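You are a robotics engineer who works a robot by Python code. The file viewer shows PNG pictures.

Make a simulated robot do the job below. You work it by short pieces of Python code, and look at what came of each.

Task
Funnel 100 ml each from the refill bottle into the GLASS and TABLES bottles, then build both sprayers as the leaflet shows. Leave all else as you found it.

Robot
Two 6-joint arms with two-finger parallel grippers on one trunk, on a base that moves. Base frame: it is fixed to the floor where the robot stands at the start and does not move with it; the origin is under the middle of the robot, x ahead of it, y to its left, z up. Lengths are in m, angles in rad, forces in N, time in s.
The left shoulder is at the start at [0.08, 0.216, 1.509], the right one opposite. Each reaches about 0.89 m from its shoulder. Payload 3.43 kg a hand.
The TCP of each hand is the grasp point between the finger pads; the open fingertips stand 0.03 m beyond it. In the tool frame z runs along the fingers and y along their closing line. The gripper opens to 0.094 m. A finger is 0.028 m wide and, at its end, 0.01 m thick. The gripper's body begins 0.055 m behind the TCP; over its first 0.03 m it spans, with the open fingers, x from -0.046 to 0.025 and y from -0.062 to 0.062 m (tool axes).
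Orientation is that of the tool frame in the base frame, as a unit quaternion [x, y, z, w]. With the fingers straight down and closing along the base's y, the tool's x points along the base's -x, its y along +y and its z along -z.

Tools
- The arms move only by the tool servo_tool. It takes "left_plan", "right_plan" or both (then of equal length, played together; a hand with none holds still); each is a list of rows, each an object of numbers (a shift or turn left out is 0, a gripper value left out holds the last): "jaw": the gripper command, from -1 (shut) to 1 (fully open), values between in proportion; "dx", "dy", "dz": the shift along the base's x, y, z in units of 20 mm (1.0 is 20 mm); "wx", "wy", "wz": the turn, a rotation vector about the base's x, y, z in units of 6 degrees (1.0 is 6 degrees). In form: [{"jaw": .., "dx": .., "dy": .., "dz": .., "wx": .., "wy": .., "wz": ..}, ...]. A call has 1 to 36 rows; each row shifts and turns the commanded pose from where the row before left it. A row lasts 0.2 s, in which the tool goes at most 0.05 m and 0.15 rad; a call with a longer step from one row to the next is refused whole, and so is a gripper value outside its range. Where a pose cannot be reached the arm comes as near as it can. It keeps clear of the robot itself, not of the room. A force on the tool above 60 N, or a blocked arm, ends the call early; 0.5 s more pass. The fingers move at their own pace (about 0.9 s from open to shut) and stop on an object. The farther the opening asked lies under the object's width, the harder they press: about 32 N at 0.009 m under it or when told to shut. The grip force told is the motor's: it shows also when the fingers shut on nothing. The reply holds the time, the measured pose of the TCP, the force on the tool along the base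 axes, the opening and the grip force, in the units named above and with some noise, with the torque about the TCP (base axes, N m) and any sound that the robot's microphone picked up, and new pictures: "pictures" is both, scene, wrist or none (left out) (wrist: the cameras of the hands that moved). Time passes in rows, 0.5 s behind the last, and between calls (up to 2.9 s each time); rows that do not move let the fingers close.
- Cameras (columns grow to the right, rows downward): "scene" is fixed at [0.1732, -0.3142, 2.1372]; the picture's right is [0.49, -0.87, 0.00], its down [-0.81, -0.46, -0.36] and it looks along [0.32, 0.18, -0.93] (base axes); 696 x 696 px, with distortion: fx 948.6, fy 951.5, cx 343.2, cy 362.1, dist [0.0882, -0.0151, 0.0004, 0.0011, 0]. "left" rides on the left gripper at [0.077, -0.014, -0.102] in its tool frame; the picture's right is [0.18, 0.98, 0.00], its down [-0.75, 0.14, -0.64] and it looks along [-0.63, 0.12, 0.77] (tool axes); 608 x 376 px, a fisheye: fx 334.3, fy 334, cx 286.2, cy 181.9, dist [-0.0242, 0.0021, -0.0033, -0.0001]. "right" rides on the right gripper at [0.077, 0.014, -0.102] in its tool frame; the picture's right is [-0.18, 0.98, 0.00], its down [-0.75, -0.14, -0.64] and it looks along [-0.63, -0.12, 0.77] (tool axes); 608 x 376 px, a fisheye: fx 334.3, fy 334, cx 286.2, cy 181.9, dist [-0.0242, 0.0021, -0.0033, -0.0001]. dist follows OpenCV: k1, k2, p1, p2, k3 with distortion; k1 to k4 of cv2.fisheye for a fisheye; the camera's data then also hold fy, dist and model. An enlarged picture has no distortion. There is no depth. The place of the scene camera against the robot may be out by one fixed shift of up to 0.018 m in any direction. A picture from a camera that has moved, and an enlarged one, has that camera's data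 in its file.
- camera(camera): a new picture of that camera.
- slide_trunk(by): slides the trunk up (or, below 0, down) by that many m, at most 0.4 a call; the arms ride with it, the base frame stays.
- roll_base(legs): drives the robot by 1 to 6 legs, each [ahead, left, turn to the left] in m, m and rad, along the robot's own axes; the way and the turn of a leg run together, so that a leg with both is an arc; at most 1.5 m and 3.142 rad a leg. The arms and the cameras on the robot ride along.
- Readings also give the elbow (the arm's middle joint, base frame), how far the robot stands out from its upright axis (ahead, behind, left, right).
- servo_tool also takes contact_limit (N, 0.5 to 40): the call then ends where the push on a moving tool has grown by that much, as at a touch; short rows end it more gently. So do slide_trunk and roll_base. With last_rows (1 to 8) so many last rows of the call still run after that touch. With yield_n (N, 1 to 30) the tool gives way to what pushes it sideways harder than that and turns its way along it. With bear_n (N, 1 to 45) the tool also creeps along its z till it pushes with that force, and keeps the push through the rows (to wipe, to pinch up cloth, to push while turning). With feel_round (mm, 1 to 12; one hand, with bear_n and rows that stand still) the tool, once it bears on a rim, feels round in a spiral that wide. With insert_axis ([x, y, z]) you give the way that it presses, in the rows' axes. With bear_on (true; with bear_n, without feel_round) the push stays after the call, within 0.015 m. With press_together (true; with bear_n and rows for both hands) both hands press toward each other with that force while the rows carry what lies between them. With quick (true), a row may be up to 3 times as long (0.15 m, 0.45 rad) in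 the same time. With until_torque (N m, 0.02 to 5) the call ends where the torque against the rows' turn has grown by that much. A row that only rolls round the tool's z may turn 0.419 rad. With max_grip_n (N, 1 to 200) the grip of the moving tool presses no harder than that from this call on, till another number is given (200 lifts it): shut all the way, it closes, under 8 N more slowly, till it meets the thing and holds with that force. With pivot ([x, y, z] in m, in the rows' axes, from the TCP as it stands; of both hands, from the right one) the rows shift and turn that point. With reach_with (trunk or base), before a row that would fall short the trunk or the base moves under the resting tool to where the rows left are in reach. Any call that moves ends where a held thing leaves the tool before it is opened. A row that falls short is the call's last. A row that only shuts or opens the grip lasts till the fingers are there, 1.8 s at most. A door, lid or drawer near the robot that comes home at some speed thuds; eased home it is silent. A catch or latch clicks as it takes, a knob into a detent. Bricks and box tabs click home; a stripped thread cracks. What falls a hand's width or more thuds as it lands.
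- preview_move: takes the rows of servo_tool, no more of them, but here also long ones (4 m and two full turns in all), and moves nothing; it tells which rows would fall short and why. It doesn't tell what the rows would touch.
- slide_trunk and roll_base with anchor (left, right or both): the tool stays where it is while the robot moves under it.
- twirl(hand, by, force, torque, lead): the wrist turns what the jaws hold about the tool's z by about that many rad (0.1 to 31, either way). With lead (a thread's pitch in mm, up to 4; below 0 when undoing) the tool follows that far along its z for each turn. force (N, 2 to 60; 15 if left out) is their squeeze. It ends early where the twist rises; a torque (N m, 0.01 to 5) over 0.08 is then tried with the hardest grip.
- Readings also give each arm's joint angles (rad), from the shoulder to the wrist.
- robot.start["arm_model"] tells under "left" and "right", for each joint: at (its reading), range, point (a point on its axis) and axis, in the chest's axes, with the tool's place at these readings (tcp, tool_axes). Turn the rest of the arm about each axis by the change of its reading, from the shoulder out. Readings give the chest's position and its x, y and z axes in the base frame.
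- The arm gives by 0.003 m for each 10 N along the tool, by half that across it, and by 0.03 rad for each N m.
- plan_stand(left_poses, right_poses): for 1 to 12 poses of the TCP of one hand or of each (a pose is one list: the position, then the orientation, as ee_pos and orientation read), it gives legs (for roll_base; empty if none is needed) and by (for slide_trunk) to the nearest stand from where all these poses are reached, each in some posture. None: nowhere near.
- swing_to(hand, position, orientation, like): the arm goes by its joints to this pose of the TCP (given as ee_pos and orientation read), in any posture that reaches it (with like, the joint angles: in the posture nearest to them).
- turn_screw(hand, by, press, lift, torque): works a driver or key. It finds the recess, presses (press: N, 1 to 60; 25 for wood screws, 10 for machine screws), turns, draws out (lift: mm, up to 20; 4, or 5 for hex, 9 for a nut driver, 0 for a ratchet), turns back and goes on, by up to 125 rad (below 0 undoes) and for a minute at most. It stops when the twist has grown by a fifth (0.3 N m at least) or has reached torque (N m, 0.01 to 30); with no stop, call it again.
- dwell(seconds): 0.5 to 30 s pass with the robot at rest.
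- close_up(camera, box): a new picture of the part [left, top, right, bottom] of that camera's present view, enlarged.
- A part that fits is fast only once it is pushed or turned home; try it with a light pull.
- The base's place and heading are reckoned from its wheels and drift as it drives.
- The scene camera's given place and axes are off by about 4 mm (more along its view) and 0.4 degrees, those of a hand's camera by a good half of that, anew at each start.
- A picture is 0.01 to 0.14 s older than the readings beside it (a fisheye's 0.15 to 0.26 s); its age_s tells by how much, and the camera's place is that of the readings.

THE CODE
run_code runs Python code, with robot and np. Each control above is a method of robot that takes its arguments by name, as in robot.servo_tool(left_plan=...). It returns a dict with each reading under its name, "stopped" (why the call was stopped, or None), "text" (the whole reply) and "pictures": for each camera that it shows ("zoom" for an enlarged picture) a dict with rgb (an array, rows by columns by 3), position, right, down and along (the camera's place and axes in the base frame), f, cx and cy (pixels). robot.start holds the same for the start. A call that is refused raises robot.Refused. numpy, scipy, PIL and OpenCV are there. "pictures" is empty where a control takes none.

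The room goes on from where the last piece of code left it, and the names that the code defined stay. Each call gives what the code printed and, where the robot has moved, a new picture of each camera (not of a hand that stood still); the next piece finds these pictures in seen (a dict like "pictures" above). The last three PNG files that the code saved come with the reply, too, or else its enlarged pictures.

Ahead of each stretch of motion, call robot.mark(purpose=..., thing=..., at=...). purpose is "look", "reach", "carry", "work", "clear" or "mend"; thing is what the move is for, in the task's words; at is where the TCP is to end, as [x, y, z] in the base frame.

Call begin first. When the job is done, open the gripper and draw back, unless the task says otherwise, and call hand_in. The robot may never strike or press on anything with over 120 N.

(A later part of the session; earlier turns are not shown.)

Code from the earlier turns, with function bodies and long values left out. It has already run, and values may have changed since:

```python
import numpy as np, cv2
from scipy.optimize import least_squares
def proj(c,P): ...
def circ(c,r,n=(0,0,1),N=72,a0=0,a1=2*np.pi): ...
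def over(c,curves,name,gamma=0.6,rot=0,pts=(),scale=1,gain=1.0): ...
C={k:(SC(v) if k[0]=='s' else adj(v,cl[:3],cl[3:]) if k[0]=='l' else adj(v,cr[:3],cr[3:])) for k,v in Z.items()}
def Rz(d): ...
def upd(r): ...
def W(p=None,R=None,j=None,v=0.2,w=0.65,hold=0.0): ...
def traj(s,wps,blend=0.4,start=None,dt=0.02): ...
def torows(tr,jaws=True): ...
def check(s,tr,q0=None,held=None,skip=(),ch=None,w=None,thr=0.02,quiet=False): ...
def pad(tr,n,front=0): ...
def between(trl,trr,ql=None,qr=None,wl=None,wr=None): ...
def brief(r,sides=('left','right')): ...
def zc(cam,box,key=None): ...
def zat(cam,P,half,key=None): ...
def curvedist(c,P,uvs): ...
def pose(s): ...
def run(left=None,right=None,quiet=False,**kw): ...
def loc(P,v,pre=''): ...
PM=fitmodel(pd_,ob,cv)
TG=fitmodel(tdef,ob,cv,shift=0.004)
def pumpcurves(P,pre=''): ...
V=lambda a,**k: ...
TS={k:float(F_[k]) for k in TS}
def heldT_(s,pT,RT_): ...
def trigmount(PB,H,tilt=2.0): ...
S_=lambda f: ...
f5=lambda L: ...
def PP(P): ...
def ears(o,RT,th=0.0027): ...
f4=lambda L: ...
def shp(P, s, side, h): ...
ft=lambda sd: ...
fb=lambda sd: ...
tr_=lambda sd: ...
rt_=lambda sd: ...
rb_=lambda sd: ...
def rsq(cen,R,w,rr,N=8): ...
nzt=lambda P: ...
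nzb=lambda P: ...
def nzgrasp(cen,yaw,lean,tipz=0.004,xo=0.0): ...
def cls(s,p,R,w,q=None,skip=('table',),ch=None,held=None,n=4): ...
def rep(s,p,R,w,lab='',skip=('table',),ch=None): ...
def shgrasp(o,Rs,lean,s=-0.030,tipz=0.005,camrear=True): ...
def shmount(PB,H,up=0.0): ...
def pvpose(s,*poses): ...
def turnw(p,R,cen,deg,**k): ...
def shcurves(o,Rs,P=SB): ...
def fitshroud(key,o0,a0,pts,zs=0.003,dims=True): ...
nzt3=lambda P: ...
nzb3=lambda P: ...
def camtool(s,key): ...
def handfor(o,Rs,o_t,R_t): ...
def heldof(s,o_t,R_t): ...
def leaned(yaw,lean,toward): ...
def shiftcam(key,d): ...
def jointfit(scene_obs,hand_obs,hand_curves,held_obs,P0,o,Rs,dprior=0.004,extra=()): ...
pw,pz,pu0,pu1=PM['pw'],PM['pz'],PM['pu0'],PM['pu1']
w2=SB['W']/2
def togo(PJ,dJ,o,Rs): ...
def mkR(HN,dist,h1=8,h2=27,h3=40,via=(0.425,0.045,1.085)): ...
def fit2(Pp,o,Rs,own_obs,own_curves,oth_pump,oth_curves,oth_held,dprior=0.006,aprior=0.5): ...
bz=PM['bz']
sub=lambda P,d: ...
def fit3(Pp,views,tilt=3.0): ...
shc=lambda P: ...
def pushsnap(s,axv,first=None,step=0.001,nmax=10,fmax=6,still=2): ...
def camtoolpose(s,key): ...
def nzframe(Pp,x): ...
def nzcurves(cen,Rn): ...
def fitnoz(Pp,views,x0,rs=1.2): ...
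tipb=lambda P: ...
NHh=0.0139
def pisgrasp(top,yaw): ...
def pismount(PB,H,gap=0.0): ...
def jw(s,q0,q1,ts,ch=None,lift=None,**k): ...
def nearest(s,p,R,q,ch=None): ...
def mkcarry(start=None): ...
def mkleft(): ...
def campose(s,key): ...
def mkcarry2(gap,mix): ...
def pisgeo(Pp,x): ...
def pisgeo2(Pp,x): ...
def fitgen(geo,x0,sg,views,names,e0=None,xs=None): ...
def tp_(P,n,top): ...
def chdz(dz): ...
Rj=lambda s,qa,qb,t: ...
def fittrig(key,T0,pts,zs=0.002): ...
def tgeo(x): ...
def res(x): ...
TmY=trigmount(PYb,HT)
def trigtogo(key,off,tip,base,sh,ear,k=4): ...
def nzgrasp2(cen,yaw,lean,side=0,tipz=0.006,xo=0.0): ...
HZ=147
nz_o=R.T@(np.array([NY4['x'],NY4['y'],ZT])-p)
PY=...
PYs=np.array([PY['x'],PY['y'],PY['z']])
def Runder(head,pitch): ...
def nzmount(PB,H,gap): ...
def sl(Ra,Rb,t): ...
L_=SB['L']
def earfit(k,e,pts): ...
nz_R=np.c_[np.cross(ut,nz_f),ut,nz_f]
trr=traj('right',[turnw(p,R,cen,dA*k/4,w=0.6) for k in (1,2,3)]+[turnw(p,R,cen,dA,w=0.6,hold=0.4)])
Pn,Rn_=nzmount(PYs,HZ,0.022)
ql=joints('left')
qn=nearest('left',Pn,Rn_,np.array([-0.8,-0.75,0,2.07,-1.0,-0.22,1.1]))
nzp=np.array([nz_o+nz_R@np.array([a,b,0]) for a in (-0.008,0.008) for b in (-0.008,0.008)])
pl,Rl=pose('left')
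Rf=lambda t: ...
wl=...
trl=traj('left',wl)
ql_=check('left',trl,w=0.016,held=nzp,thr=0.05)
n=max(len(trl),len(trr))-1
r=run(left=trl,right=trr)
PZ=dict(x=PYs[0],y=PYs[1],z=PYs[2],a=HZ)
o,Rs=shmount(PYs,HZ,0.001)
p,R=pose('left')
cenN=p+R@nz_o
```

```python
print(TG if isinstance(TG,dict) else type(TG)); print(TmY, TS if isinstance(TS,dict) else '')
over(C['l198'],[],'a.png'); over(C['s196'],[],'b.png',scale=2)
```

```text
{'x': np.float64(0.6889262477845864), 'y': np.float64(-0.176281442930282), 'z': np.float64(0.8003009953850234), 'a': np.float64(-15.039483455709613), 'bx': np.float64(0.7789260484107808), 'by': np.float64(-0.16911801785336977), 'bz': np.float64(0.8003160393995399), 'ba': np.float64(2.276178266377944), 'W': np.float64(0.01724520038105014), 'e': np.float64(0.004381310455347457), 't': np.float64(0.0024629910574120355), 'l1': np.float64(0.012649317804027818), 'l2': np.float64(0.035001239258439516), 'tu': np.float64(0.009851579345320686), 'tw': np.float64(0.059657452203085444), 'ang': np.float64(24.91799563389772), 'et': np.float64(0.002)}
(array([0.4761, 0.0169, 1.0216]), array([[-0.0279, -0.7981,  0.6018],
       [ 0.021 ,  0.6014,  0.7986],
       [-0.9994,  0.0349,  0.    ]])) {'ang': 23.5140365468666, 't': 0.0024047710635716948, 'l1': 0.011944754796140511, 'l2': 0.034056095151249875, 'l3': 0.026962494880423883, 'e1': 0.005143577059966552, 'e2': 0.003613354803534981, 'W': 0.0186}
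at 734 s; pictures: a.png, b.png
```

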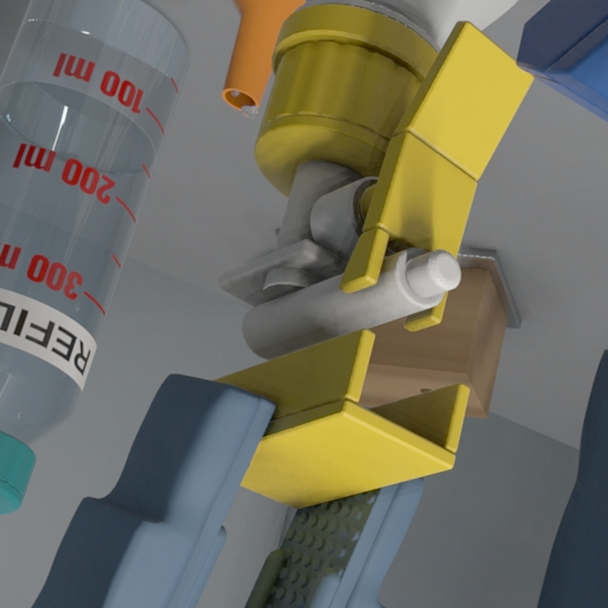

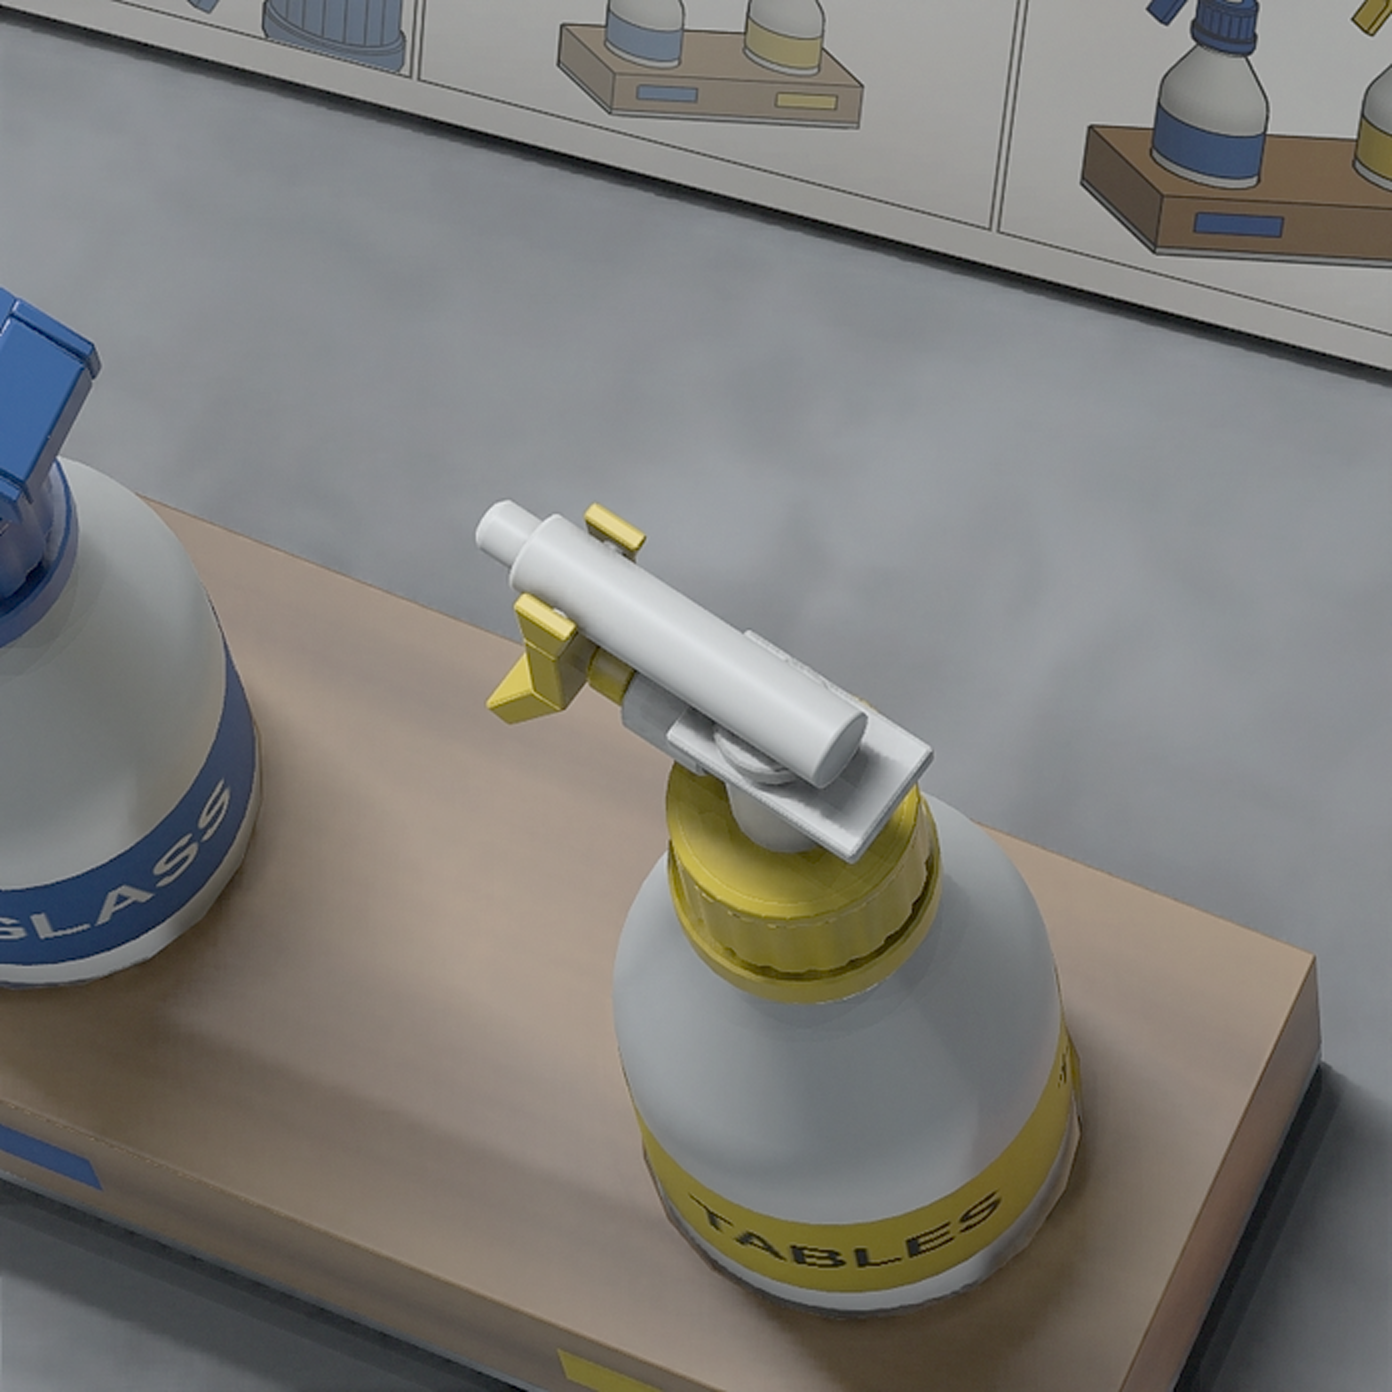

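```python
PYa=dict(PY)
def jres(y,lab=None):
    T1,T2,T3=y[0:2],y[2:4],y[4:6]; w=y[6]; e1=y[7:10]; e3=y[10:13]; e2=y[13:16]; da=y[16]; zs=y[17]; out=[]
    t=lambda T,sd:[T[0],sd*w,T[1]]
    for v,uv in [(t(T1,1),(243.5,353)),(t(T2,1),(267.5,345)),(t(T3,1),(262.5,320))]: out+=list((proj(C['s196'],loc(PYa,v))[0]-uv)/1.5)
    for v,uv in [(t(T1,1),(468,21)),(t(T1,-1),(534,79)),(t(T2,1),(410,131)),(t(T2,-1),(477,179)),(t(T3,1),(379,227)),([PM['b2'],0,bz],(444,270)),([pu0,pw,pz],(219,284))]: out+=list((proj(C['l198'],loc(PYa,v)-e1)[0]-uv)/2)
    for v,uv in [(t(T2,-1),(521,68)),(t(T3,1),(364,145)),([PM['b2'],0,bz],(469,211)),([pu0,pw,pz],(103,237))]: out+=list((proj(C['l200'],loc(PYa,v)-e3)[0]-uv)/3)
    P=dict(PZ); P['a']+=da
    for v,uv in [(t(T1,1),(242,145)),(t(T1,-1),(420,181)),(t(T2,1),(205,376)),(t(T2,-1),(365,408)),(t(T3,-1),(324,598))]: out+=list((proj(C['l207'],loc(P,v)-e2)[0]-uv)/2)
    for v,uv in [([0.0386,-w2,zs],(410,250)),([0.0386-L_,w2,zs],(123,115))]: out+=list((proj(C['l208'],loc(P,v)-e2)[0]-uv)/4)
    if lab is not None: lab.append(np.round(out,1).tolist())
    return np.r_[out,e1/0.004,e3/0.004,(e1-e3)/0.0015,e2/0.006,da/1.0,(zs-0.0505)/0.0005,(w-0.009)/0.0004]
y0=np.r_[0.055,0.005,0.043,0.03,0.037,0.052,0.009,np.zeros(9),0,0.0505]
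s=least_squares(jres,y0,loss='soft_l1',x_scale=[.001]*16+[1,.001]); lab=[]; jres(s.x,lab); sd=np.sqrt(np.diag(np.linalg.inv(s.jac.T@s.jac)))
print(np.round(s.x[:7]*1000,1),np.round(sd[:7]*1000,1)); print('e1',np.round(s.x[7:13]*1000,1)); e2=s.x[13:16]; print('e2 (uvz)',np.round(Rz(HZ).T@e2*1000,1),np.round(sd[13:16]*1000,1),'da',s.x[16],sd[16],'zs',s.x[17]); print(lab)
TGf=s.x[:7].copy(); PZf=dict(PZ); PZf['a']+=s.x[16]
tp=lambda T,sd:[T[0],sd*TGf[6],T[1]]
refs=[(tp(TGf[0:2],1),(242,145)),(tp(TGf[0:2],-1),(420,181)),(tp(TGf[2:4],1),(205,376)),(tp(TGf[2:4],-1),(365,408)),(tp(TGf[4:6],-1),(324,598))]
over(C['l208'],[c-e2 for c in pumpcurves(PZf)+[tipb(PZf),circ(loc(PZf,[PM['b2'],0,bz]),0.004,Rz(PZf['a'])[:,0])]+shcurves(*shmount(PYs,PZf['a'],0.0015))],'a.png',gamma=0.5)
```

```text
[49.   6.7 37.7 29.  36.  51.1  9.1] [0.4 0.5 0.4 0.4 0.4 0.4 0.1]
e1 [ 1.2  1.1 -3.2  1.6  0.8 -2.9]
e2 (uvz) [-3.4 -2.6 -2.3] [1.9 1.2 0.4] da -0.09144188179826226 0.33055997560601746 zs 0.051220630425430576
[[-0.7, 0.1, -0.9, 0.3, 0.3, -0.1, -0.1, 0.6, -0.2, -0.8, -0.7, -0.5, 0.3, 0.5, 0.0, -0.6, 0.7, 0.3, 0.0, 0.1, -0.0, 0.3, -0.6, -1.0, -0.0, 1.0, 0.8, -0.4, 0.2, -0.6, -1.2, 0.4, 0.5, -0.0, -0.8, -0.2, 0.3, 0.8, 1.5, -0.4, -0.1, 0.0]]
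at 734 s; pictures: a.png
```

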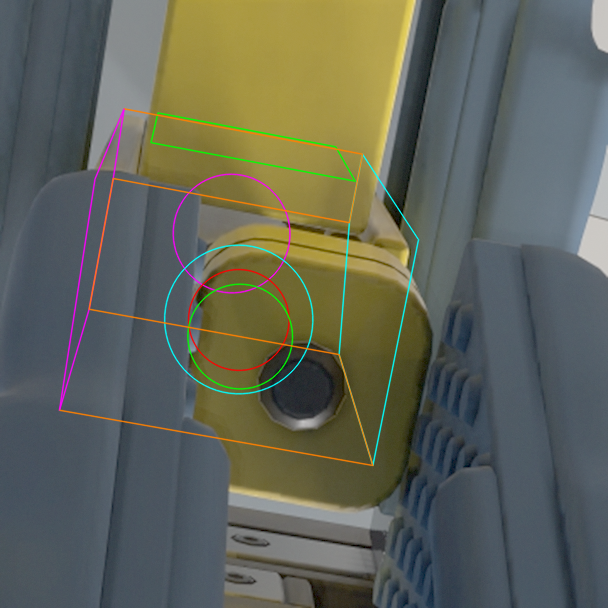

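```python
zat('scene',cenN,22,'s210'); over(C['s210'],[],'a.png')
```

```text
at 734 s; pictures: a.png
```

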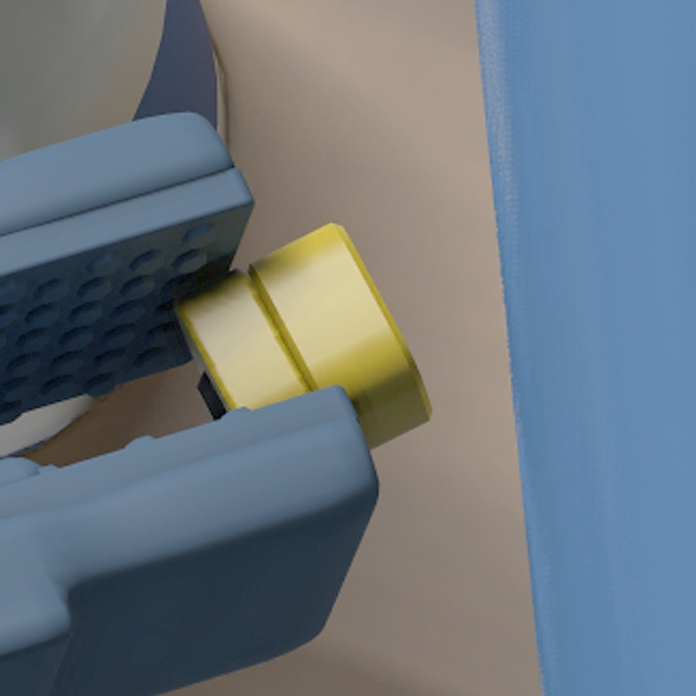

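```python
def fitnz2(views,refs_,x0,cen_read=None,es_sig=0.001,rs=1.5):
    "views: key->dict(rear,front,ori); refs_: list of (key,v,uv,sigma). left keys share one shift"
    def res(y,lab=None):
        x=y[:6]; e=y[6:9]; es=y[9:12]; cen,Rn=nzframe(PZf,x); cvn=nzcurves(cen,Rn); out=[]
        for k,v in views.items():
            ee=e if k[0]=='l' else es
            if v.get('rear'): out+=list(curvedist(C[k],cvn[0]-ee,v['rear'])/3)
            if v.get('front'): out+=list(curvedist(C[k],cvn[1]-ee,v['front'])/3)
            if v.get('ori'): out+=list((proj(C[k],cen+Rn[:,2]*(NHh+y[12])-ee)[0]-v['ori'])/3)
        for k,v,uv,sg in refs_: out+=list((proj(C[k],loc(PZf,v)-(e if k[0]=='l' else es))[0]-uv)/sg)
        if lab is not None: lab.append(np.round(out,1).tolist())
        ex=(cen-(cen_read+e))/0.001 if cen_read is not None else []
        return np.r_[out,(x[3:6]-x0[3:6])/rs,e/0.006,es/es_sig,(y[12]-0.0015)/0.0005,ex]
    s=least_squares(res,np.r_[x0,np.zeros(6),0.0015],loss='soft_l1',x_scale=[.001]*3+[1]*3+[.001]*7); lab=[]; res(s.x,lab); sd=np.sqrt(np.diag(np.linalg.inv(s.jac.T@s.jac)))
    print('nozzle (u,v,z)',np.round(s.x[:3]*1000,1),np.round(sd[:3]*1000,1),'pitch,yaw,roll',np.round(s.x[3:6],1),np.round(sd[3:6],1),'e',np.round(Rz(HZ).T@s.x[6:9]*1000,1),'es',np.round(Rz(HZ).T@s.x[9:12]*1000,1)); print(lab); return s.x
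vws={'l208':dict(front=[(250,254),(300,260),(350,269),(390,280),(420,302),(432,335),(424,390),(412,455),(395,490),(365,507),(330,506),(280,499),(232,489),(198,295)],rear=[(225,235),(255,224),(300,228),(350,238),(390,255)],ori=(303,387)),
     's210':dict(rear=[(338,224),(370,275),(395,325),(415,365),(428,400),(432,417)],front=[(176,302),(195,348),(215,388)])}
rf=[('l207',v,uv,2.5) for v,uv in refs]+[('l208',[0.0386,-w2,0.0513],(410,250),6),('l208',[0.0386-L_,w2,0.0513],(123,115),6)]
xn=fitnz2(vws,rf,np.array([0.02,-0.003,0,0,0,0]),cenN)
cen,Rn=nzframe(PZf,xn[:6]); over(C['s210'],[c-xn[9:12] for c in nzcurves(cen,Rn)],'a.png'); over(C['l208'],[c-xn[6:9] for c in nzcurves(cen,Rn)],'b.png')
```

```text
nozzle (u,v,z) [20.5 -3.9 -2.2] [1.1 0.2 0.2] pitch,yaw,roll [-1.   2.2 -0.2] [0.5 0.8 1.1] e [-2.2 -2.5 -2.3] es [-1.1 -0.  -0.1]
[[-0.1, -0.3, 0.2, 0.1, -1.7, -0.4, -0.4, -0.1, -0.8, -0.5, -0.5, -0.3, 0.3, 0.2, -0.5, -1.5, -0.7, -1.0, -0.9, -0.3, 0.6, 0.3, 1.0, 0.1, 0.1, 0.2, 0.1, 1.0, 0.4, 0.5, 0.3, 0.0, -1.3, 0.7, 0.6, -0.1, -0.8, -0.4, 0.2, -0.0, 0.9, -0.6, 0.1, -0.1]]
at 734 s; pictures: a.png, b.png
```

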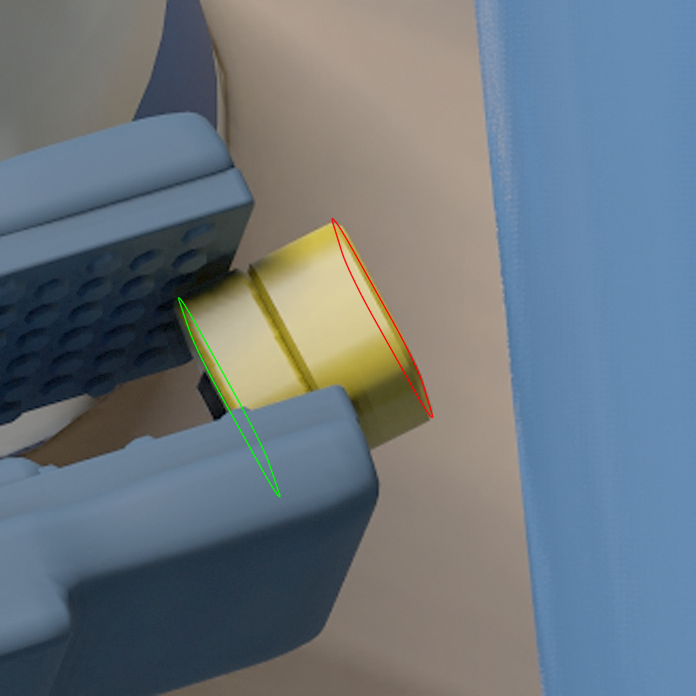

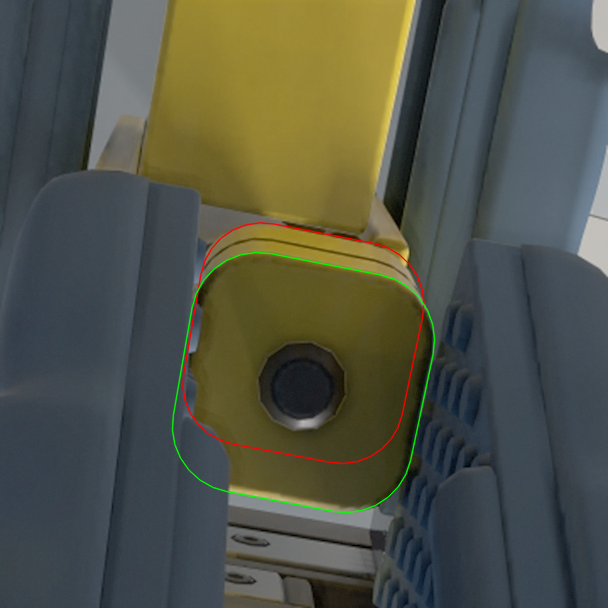

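```python
Rm=Rz(PZf['a'])
def nzmove(duvz,rot_uvz=(0,0,0),n=3,still=2,**kw):
    p,R=pose('left'); piv=R@nz_o; d=Rm@np.array(duvz); w=Rm@np.array(rot_uvz,float)/6.0
    row=dict(V(d/n)); row.update(wx=float(w[0]/n),wy=float(w[1]/n),wz=float(w[2]/n))
    r=upd(robot.servo_tool(left_plan=[row]*n+[{}]*still,pivot=[float(a) for a in piv],**kw)); brief(r); print('meanF uvz',np.round(Rm.T@np.array(r.get('left_mean force',[0,0,0])),2),r.get('heard')); return r
robot.mark(purpose='carry',thing='yellow nozzle',at=list(map(float,pose('left')[0]+Rm@np.array([-0.0095,0.0039,0.0022]))))
r=nzmove((-0.0095,0.0039,0.0022),(0,0.7,-1.1),n=3,still=3,max_grip_n=16)
zc('left',[235,0,345,110],'l211'); over(C['l211'],[],'a.png')
zc('left',[252,85,320,153],'l212'); over(C['l212'],[],'b.png',gamma=0.5)
p,R=pose('left'); cenN=p+R@nz_o; zat('scene',cenN,22,'s212'); over(C['s212'],[],'c.png')
```

```text
left p [0.4265 0.0471 1.0316] F [0.4, -0.7, -0.2] T [-0.01, 0.03, 0.01] w 0.0153 g 14.6 q [-0.77 -0.74  0.    2.08 -0.92 -0.18  0.97]
right p [ 0.5063 -0.0056  0.9968] F [0.1, -0.3, -0.1] T [-0.08, 0.04, -0.02] w 0.0347 g 24.4 q [-0.62  0.04  0.    1.84 -0.01 -1.88 -1.94]
t 734.9 stopped: None | left joints allow a turn about the tool's z of: [4.014, -2.094] | chest [0.1296, 0.001, 1.5016]
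meanF uvz [ 0.11  0.06 -0.02] None
at 735 s; pictures: scene, left, a.png, b.png, c.png
```

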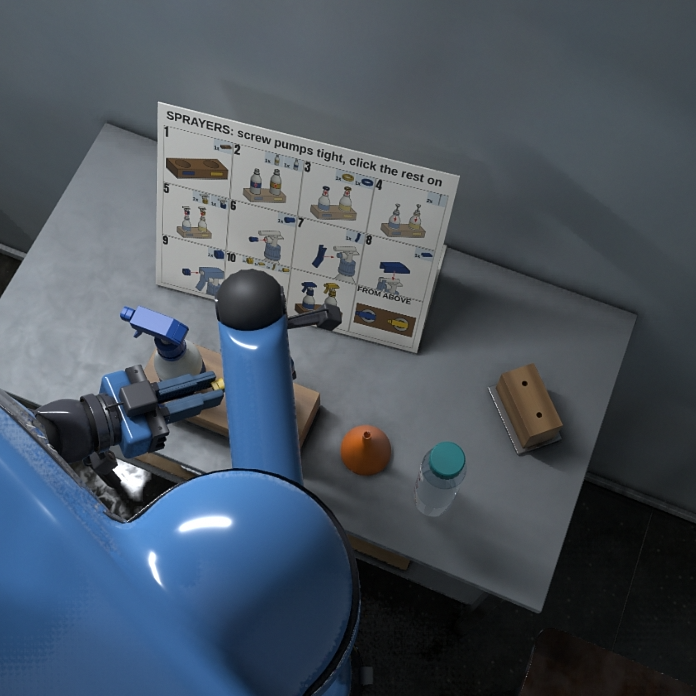

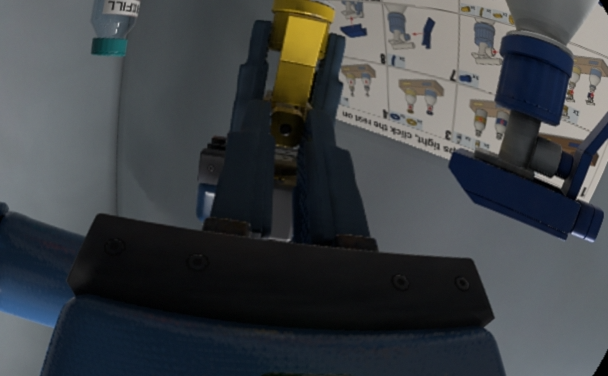

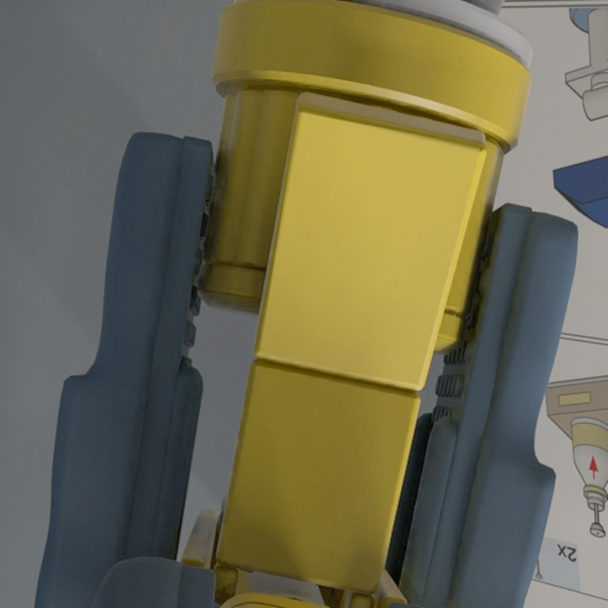

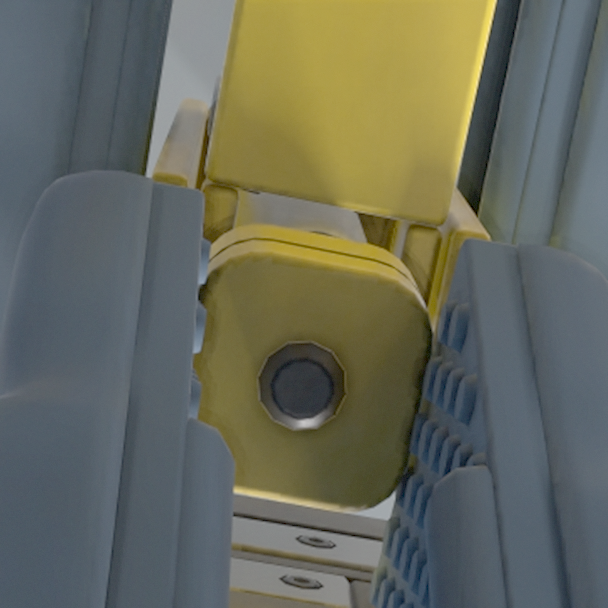

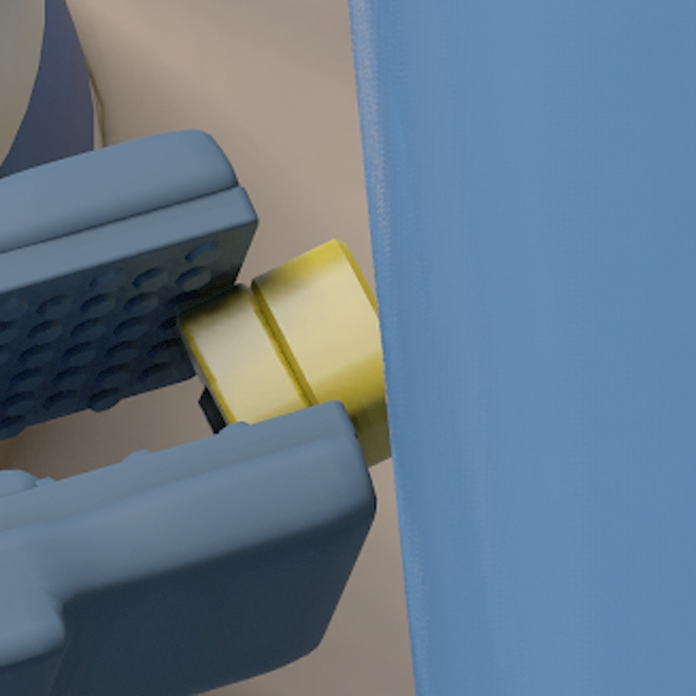

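```python
T1,T2,T3=TGf[0:2],TGf[2:4],TGf[4:6]
vws={'l212':dict(front=[(250,254),(300,260),(350,269),(390,280),(420,302),(431,335),(423,390),(411,455),(395,490),(365,507),(330,506),(280,499),(236,490),(200,295)],rear=[(225,235),(255,224),(300,228),(350,238),(390,255)],ori=(303,387)),
     's212':dict(rear=[(340,239),(360,272),(378,305)],front=[(178,319),(197,364),(217,403)])}
rf=[('l211',tp(T1,1),(297,110),2.5),('l211',tp(T1,-1),(487,149),2.5),('l211',tp(T2,1),(254,357),2.5),('l211',tp(T2,-1),(423,393),2.5),('l211',tp(T3,-1),(378,594),2.5),('l211',tp(T3,1),(216,563),2.5),
    ('l212',[0.0386,-w2,0.0513],(492,238),5),('l212',[0.0386,w2,0.0513],(151,175),5),('l212',[0.0386-L_,w2,0.0513],(186,99),6)]
xn=fitnz2(vws,rf,np.array([0.011,0,0,0,0,0]),cenN)
cen,Rn=nzframe(PZf,xn[:6]); over(C['s212'],[c-xn[9:12] for c in nzcurves(cen,Rn)],'a.png'); over(C['l212'],[c-xn[6:9] for c in nzcurves(cen,Rn)+[shc(PZf),circ(loc(PZf,[PM['b2'],0,bz]),0.004,Rm[:,0]),circ(cen,0.004,Rn[:,2])]+shcurves(*shmount(PYs,PZf['a'],0.0023))],'b.png')
```

```text
nozzle (u,v,z) [10.8  0.8  0.5] [1.  0.3 0.2] pitch,yaw,roll [-0.5  1.4 -0.1] [0.5 1.1 1.1] e [-1.8 -0.9 -2.1] es [-1.4  0.9 -0.2]
[[-0.2, -0.4, 0.2, 0.1, -1.8, -0.3, -0.2, -0.0, -0.7, -0.3, -0.7, -0.5, 0.0, 0.3, -0.5, -1.4, -0.7, -1.0, -1.6, -0.4, 0.7, 0.1, 0.6, 0.6, 0.7, 0.4, 0.4, 0.0, -0.1, -1.8, 0.3, 0.3, 0.2, -1.2, -1.0, -0.4, -0.5, 1.6, 0.1, 1.0, 0.4, 1.6, 0.3, -0.6, 0.0]]
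at 735 s; pictures: a.png, b.png
```

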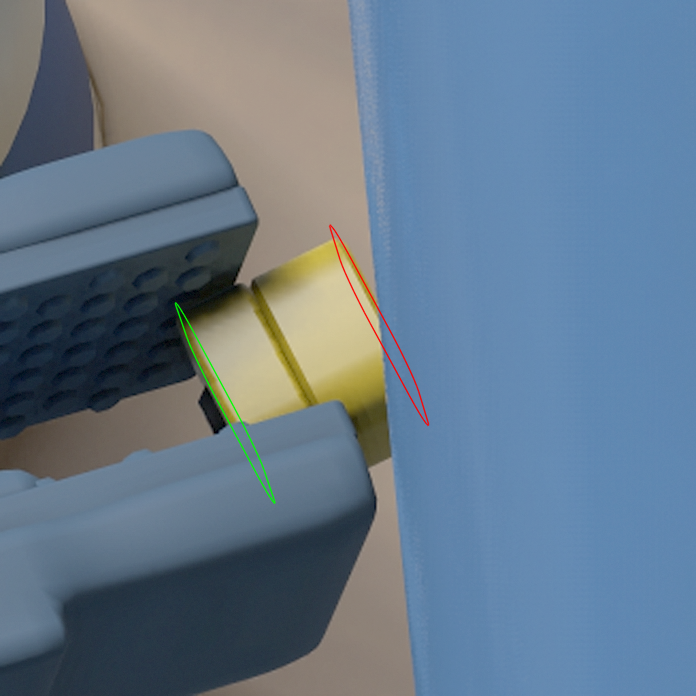

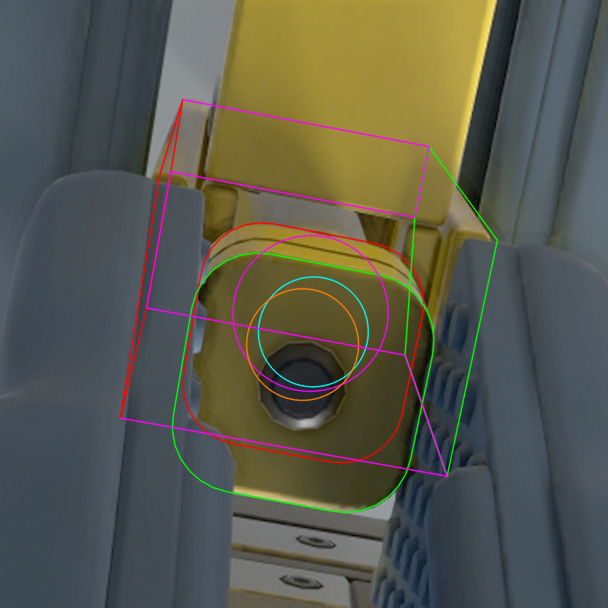

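```python
robot.mark(purpose='work',thing='yellow nozzle',at=list(map(float,pose('left')[0]+Rm@np.array([-0.010,-0.0008,-0.0005]))))
r=nzmove((-0.0022,-0.0008,-0.0006),(0,0.3,0),n=1,still=3)
zc('left',[235,0,345,110],'l213'); over(C['l213'],[],'a.png')
zc('left',[252,85,320,153],'l214'); over(C['l214'],[],'b.png',gamma=0.5)
```

```text
left p [0.4284 0.0449 1.0317] F [-0.5, -0.4, 0.4] T [-0.02, 0.02, 0.02] w 0.0153 g 14.0 q [-0.76 -0.74  0.    2.07 -0.96 -0.16  1.01]
right p [ 0.5063 -0.0056  0.9968] F [-0.1, 0.5, 0.3] T [-0.04, 0.06, 0.03] w 0.0347 g 24.7 q [-0.62  0.04  0.    1.84 -0.01 -1.88 -1.94]
t 735.8 stopped: None | left joints allow a turn about the tool's z of: [4.014, -2.094] | chest [0.1296, 0.001, 1.5016]
meanF uvz [ 0.05 -0.02 -0.02] None
at 736 s; pictures: scene, a.png, b.png
```

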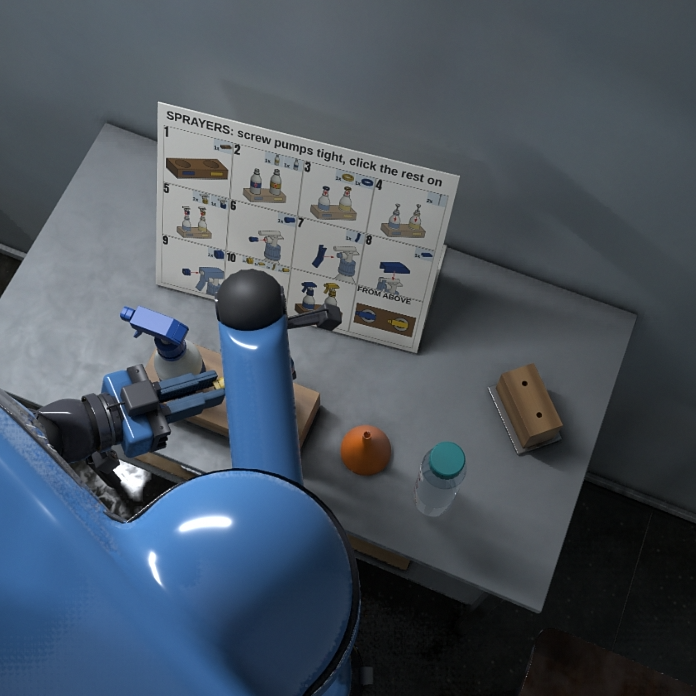

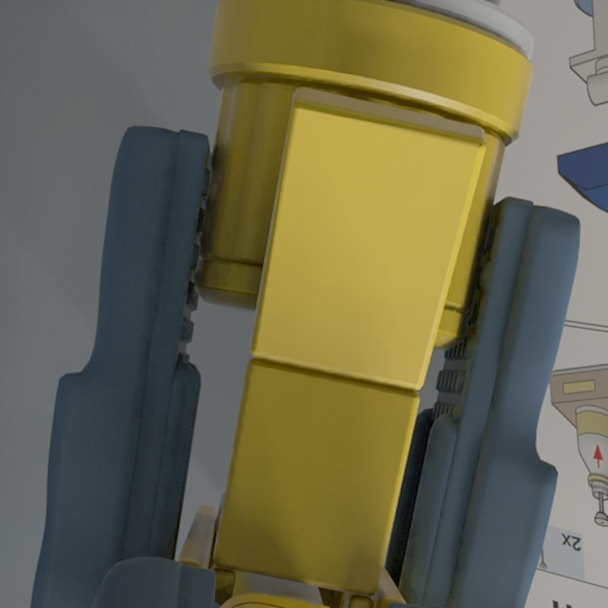

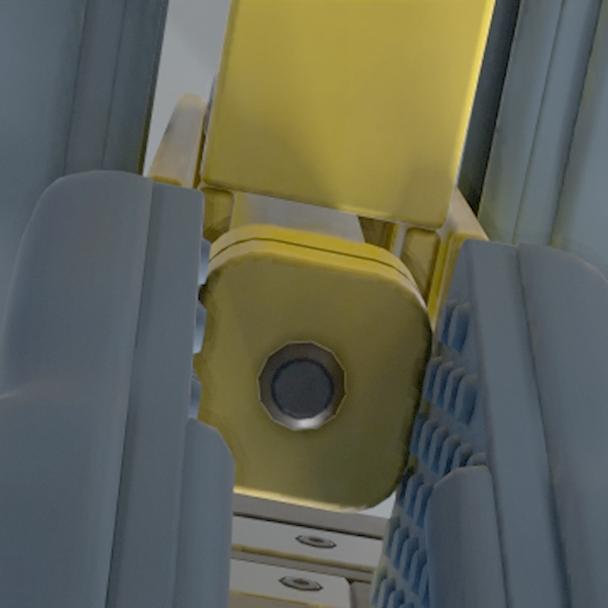

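```python
p,R=pose('left'); cenN=p+R@nz_o
nzv=vws['l212']
rf=[('l213',tp(T1,1),(291,105),2.5),('l213',tp(T1,-1),(485,144),2.5),('l213',tp(T2,1),(250,357),2.5),('l213',tp(T2,-1),(422,393),2.5),('l213',tp(T3,-1),(377,596),2.5),('l213',tp(T3,1),(213,565),2.5),
    ('l214',[0.0386,-w2,0.0513],(489,239),5),('l214',[0.0386,w2,0.0513],(146,176),5),('l214',[0.0386-L_,w2,0.0513],(183,94),6)]
xn=fitnz2({'l214':nzv},rf,np.array([0.0085,0,0,0,1.0,0]),cenN)
```

```text
nozzle (u,v,z) [6.9 0.4 0.5] [1.4 0.3 0.2] pitch,yaw,roll [ 0.2  0.8 -0.3] [0.6 1.  1.1] e [-2.4 -2.8 -2.2] es [0. 0. 0.]
[[-0.1, -0.2, 0.4, 0.3, -1.4, -0.1, -0.2, 0.0, -0.7, -0.3, -0.6, -0.4, 0.1, 0.5, -0.1, -1.0, -0.3, -0.6, -1.2, -0.1, 0.6, 0.4, -0.4, -1.2, 0.2, 0.1, -0.2, -1.2, -1.3, -0.6, -0.2, 1.1, 0.4, 1.3, 1.1, 1.0, 1.0, -0.6, 0.1]]
at 736 s; pictures: none, as the robot has not moved
```

```python
d1=Rm@np.array([-0.0008,-0.0003,-0.0005]); d2=Rm@np.array([-0.001,0,0])
r=upd(robot.servo_tool(left_plan=[V(d1)]+[V(d2)]*4+[{},{}],contact_limit=2.0)); brief(r); print(np.round(Rm.T@np.array(r.get('left_mean force',r.get('left_force',[0,0,0]))),2),r.get('heard'))
r=upd(robot.dwell(seconds=0.5)); print(np.round(Rm.T@np.array(r.get('left_mean force',[0,0,0])),2))
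zc('left',[235,0,345,110],'l215'); over(C['l215'],[],'a.png')
zc('left',[252,85,320,153],'l216'); over(C['l216'],[],'b.png',gamma=0.5)
```

```text
left p [0.431  0.0446 1.0309] F [-0.4, -0.4, 0.5] T [0.01, 0.0, -0.03] w 0.0151 g 14.1 q [-0.75 -0.73  0.    2.06 -0.93 -0.15  0.97]
right p [ 0.5066 -0.0054  0.9968] F [0.1, 0.6, -0.1] T [0.0, 0.0, 0.01] w 0.0347 g 25.1 q [-0.62  0.04  0.    1.84 -0.01 -1.88 -1.94]
t 737.1 stopped: stopped in row 4 (left hand): the force on the tool changed by as much as was asked; the commanded pose now lies on the row's line, as far along as the tool got | left joints allow a turn about the tool's z of: [4.014, -2.094] / stopped in row 4 (left hand): the force on the tool changed by as much as was asked; the commanded pose now lies on the row's line, as far along as the tool got | chest [0.1295, 0.0011, 1.5016]
[0.12 0.55 0.5 ] None
[0.05 0.5  0.71]
at 738 s; pictures: scene, a.png, b.png
```

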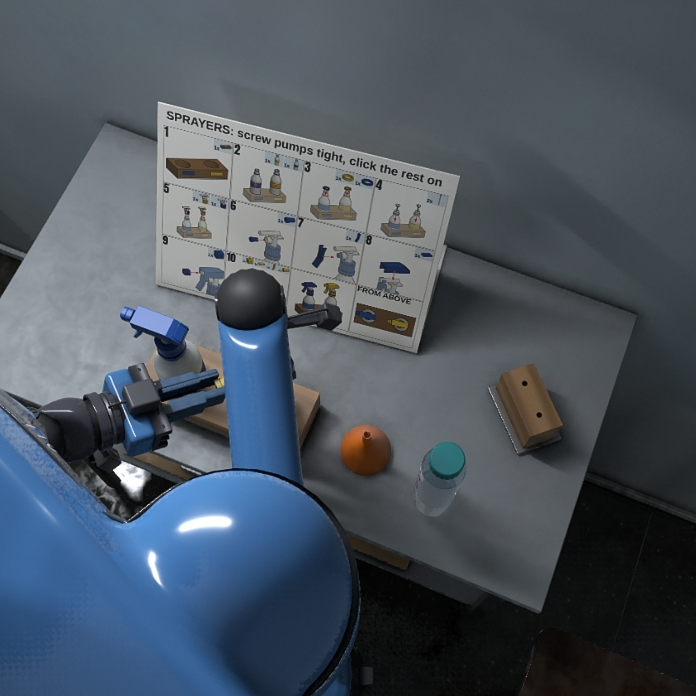

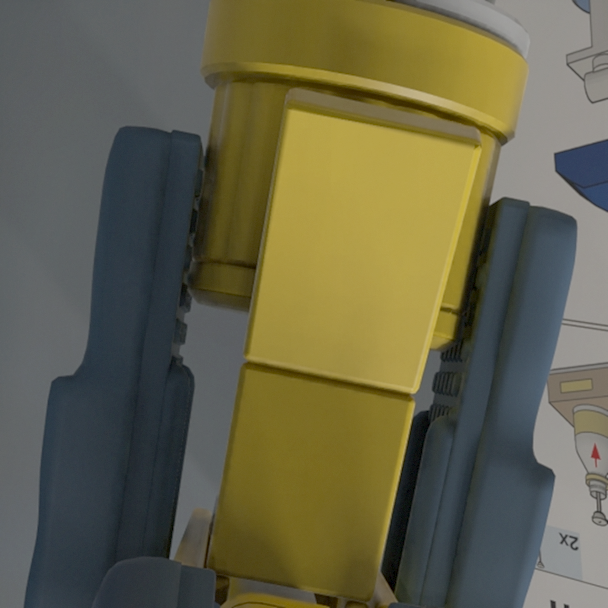

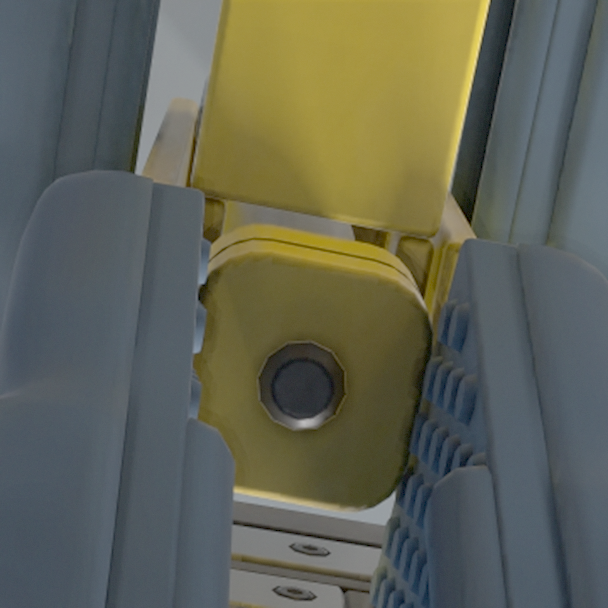

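```python
ax=-Rm[:,0]
r=pushsnap('left',ax,first=Rm@np.array([-0.001,0.0001,0.0001]),step=0.001,nmax=4,fmax=5,still=1); brief(r)
zc('left',[252,85,320,153],'l217'); over(C['l217'],[],'b.png',gamma=0.5)
zc('left',[235,0,345,110],'l218'); over(C['l218'],[],'a.png')
```

```text
0 tot 1.0 push 2.2 [-2.14  0.75  0.99] None None
1 tot 2.0 push 2.76 [-2.61  1.05  0.92] None None
2 tot 3.0 push 3.7 [-3.38  1.59  1.21] None None
3 tot 4.0 push 5.31 [-4.62  2.63  2.73] None None
left p [0.4327 0.0436 1.0306] F [-4.6, 3.0, 3.2] T [-0.03, -0.07, -0.06] w 0.0151 g 13.9 q [-0.74 -0.72  0.    2.06 -0.89 -0.15  0.92]
right p [ 0.5072 -0.0065  0.9954] F [3.9, -2.7, 1.0] T [0.05, 0.08, 0.0] w 0.0347 g 25.1 q [-0.62  0.04  0.    1.84 -0.   -1.88 -1.94]
t 740.4 stopped: None | left joints allow a turn about the tool's z of: [4.014, -2.269] | chest [0.1291, 0.0011, 1.5016]
at 740 s; pictures: scene, b.png, a.png
```

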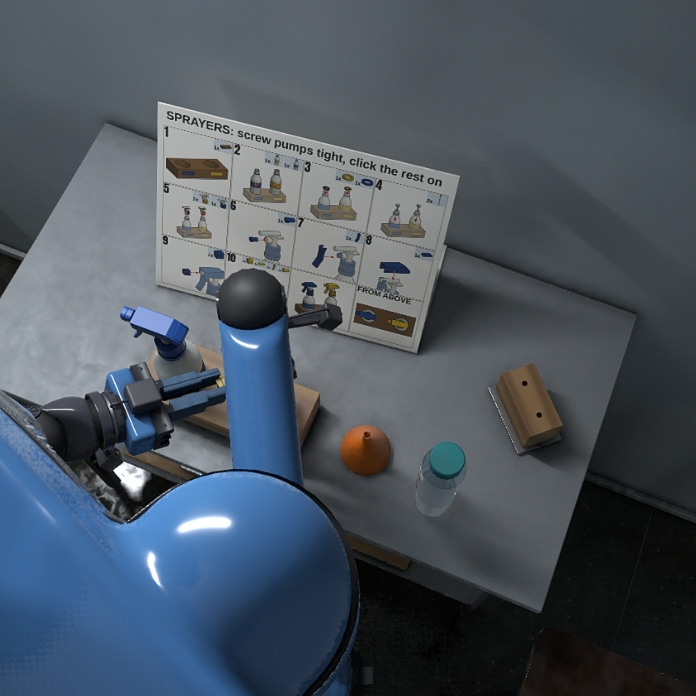

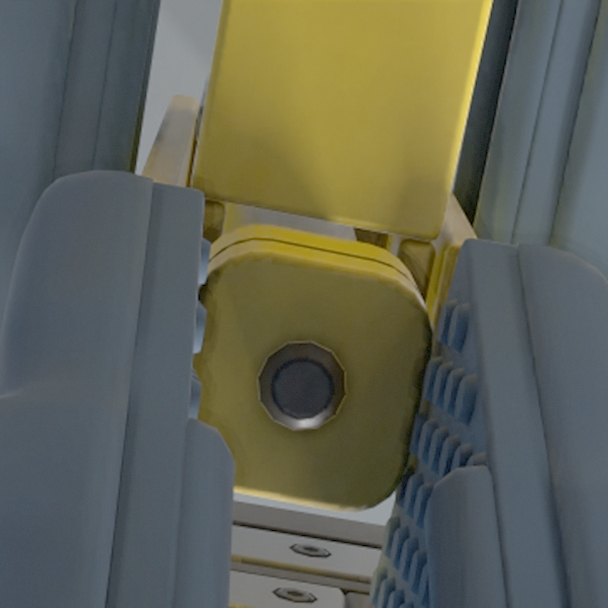

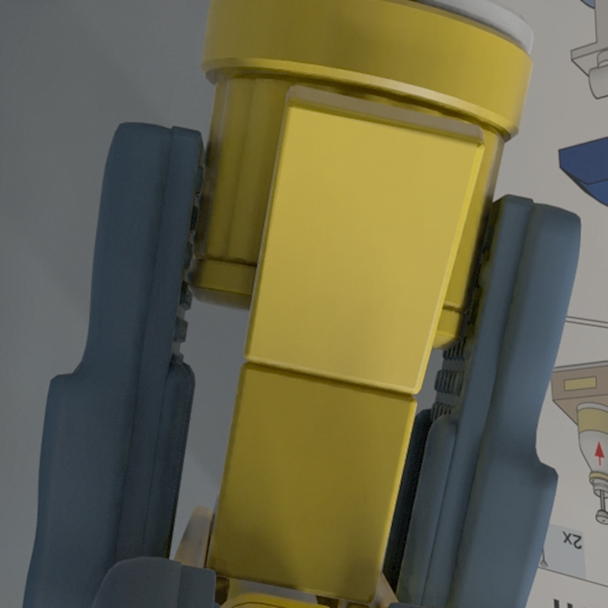

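```python
def pressfit(F,nmax=5,step=0.001,fmax=9.5,g=0.00022):
    for i in range(nmax):
        d=Rm@np.array([-step,g*F[1],g*F[2]])
        r=upd(robot.servo_tool(left_plan=[V(d),{},{}])); F=Rm.T@np.array(r['left_mean force'])
        print(i,np.round(F,2),r.get('heard'),r['stopped'],r['left_opening'] if 'left_opening' in r else '')
        if r.get('heard') or F[0]>fmax or r['stopped']: break
    return r,F
r,Fz_=pressfit(np.array([5.3,0.3,2.7]),nmax=5); brief(r)
zc('left',[252,85,320,153],'l219'); over(C['l219'],[],'b.png',gamma=0.5)
zc('left',[235,0,345,110],'l220'); over(C['l220'],[],'a.png')
```

```text
0 [5.78 0.18 1.53] None None 
1 [ 6.34 -0.09  1.29] None None 
2 [ 7.38 -0.02  1.34] None None 
3 [ 7.9  -0.16  2.04] None None 
4 [ 9.   -0.65  0.85] None None 
left p [0.4359 0.0417 1.0314] F [-7.5, 5.3, 0.8] T [-0.01, 0.07, 0.01] w 0.0151 g 14.3 q [-0.74 -0.72  0.    2.06 -0.79 -0.16  0.83]
right p [ 0.5089 -0.0061  0.9973] F [7.1, -5.2, 0.6] T [0.01, 0.03, 0.04] w 0.0347 g 24.9 q [-0.62  0.04  0.    1.84 -0.01 -1.88 -1.95]
t 744.0 stopped: None | left joints allow a turn about the tool's z of: [3.84, -2.269] | chest [0.1295, 0.0009, 1.5016]
at 744 s; pictures: scene, left, b.png, a.png
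```

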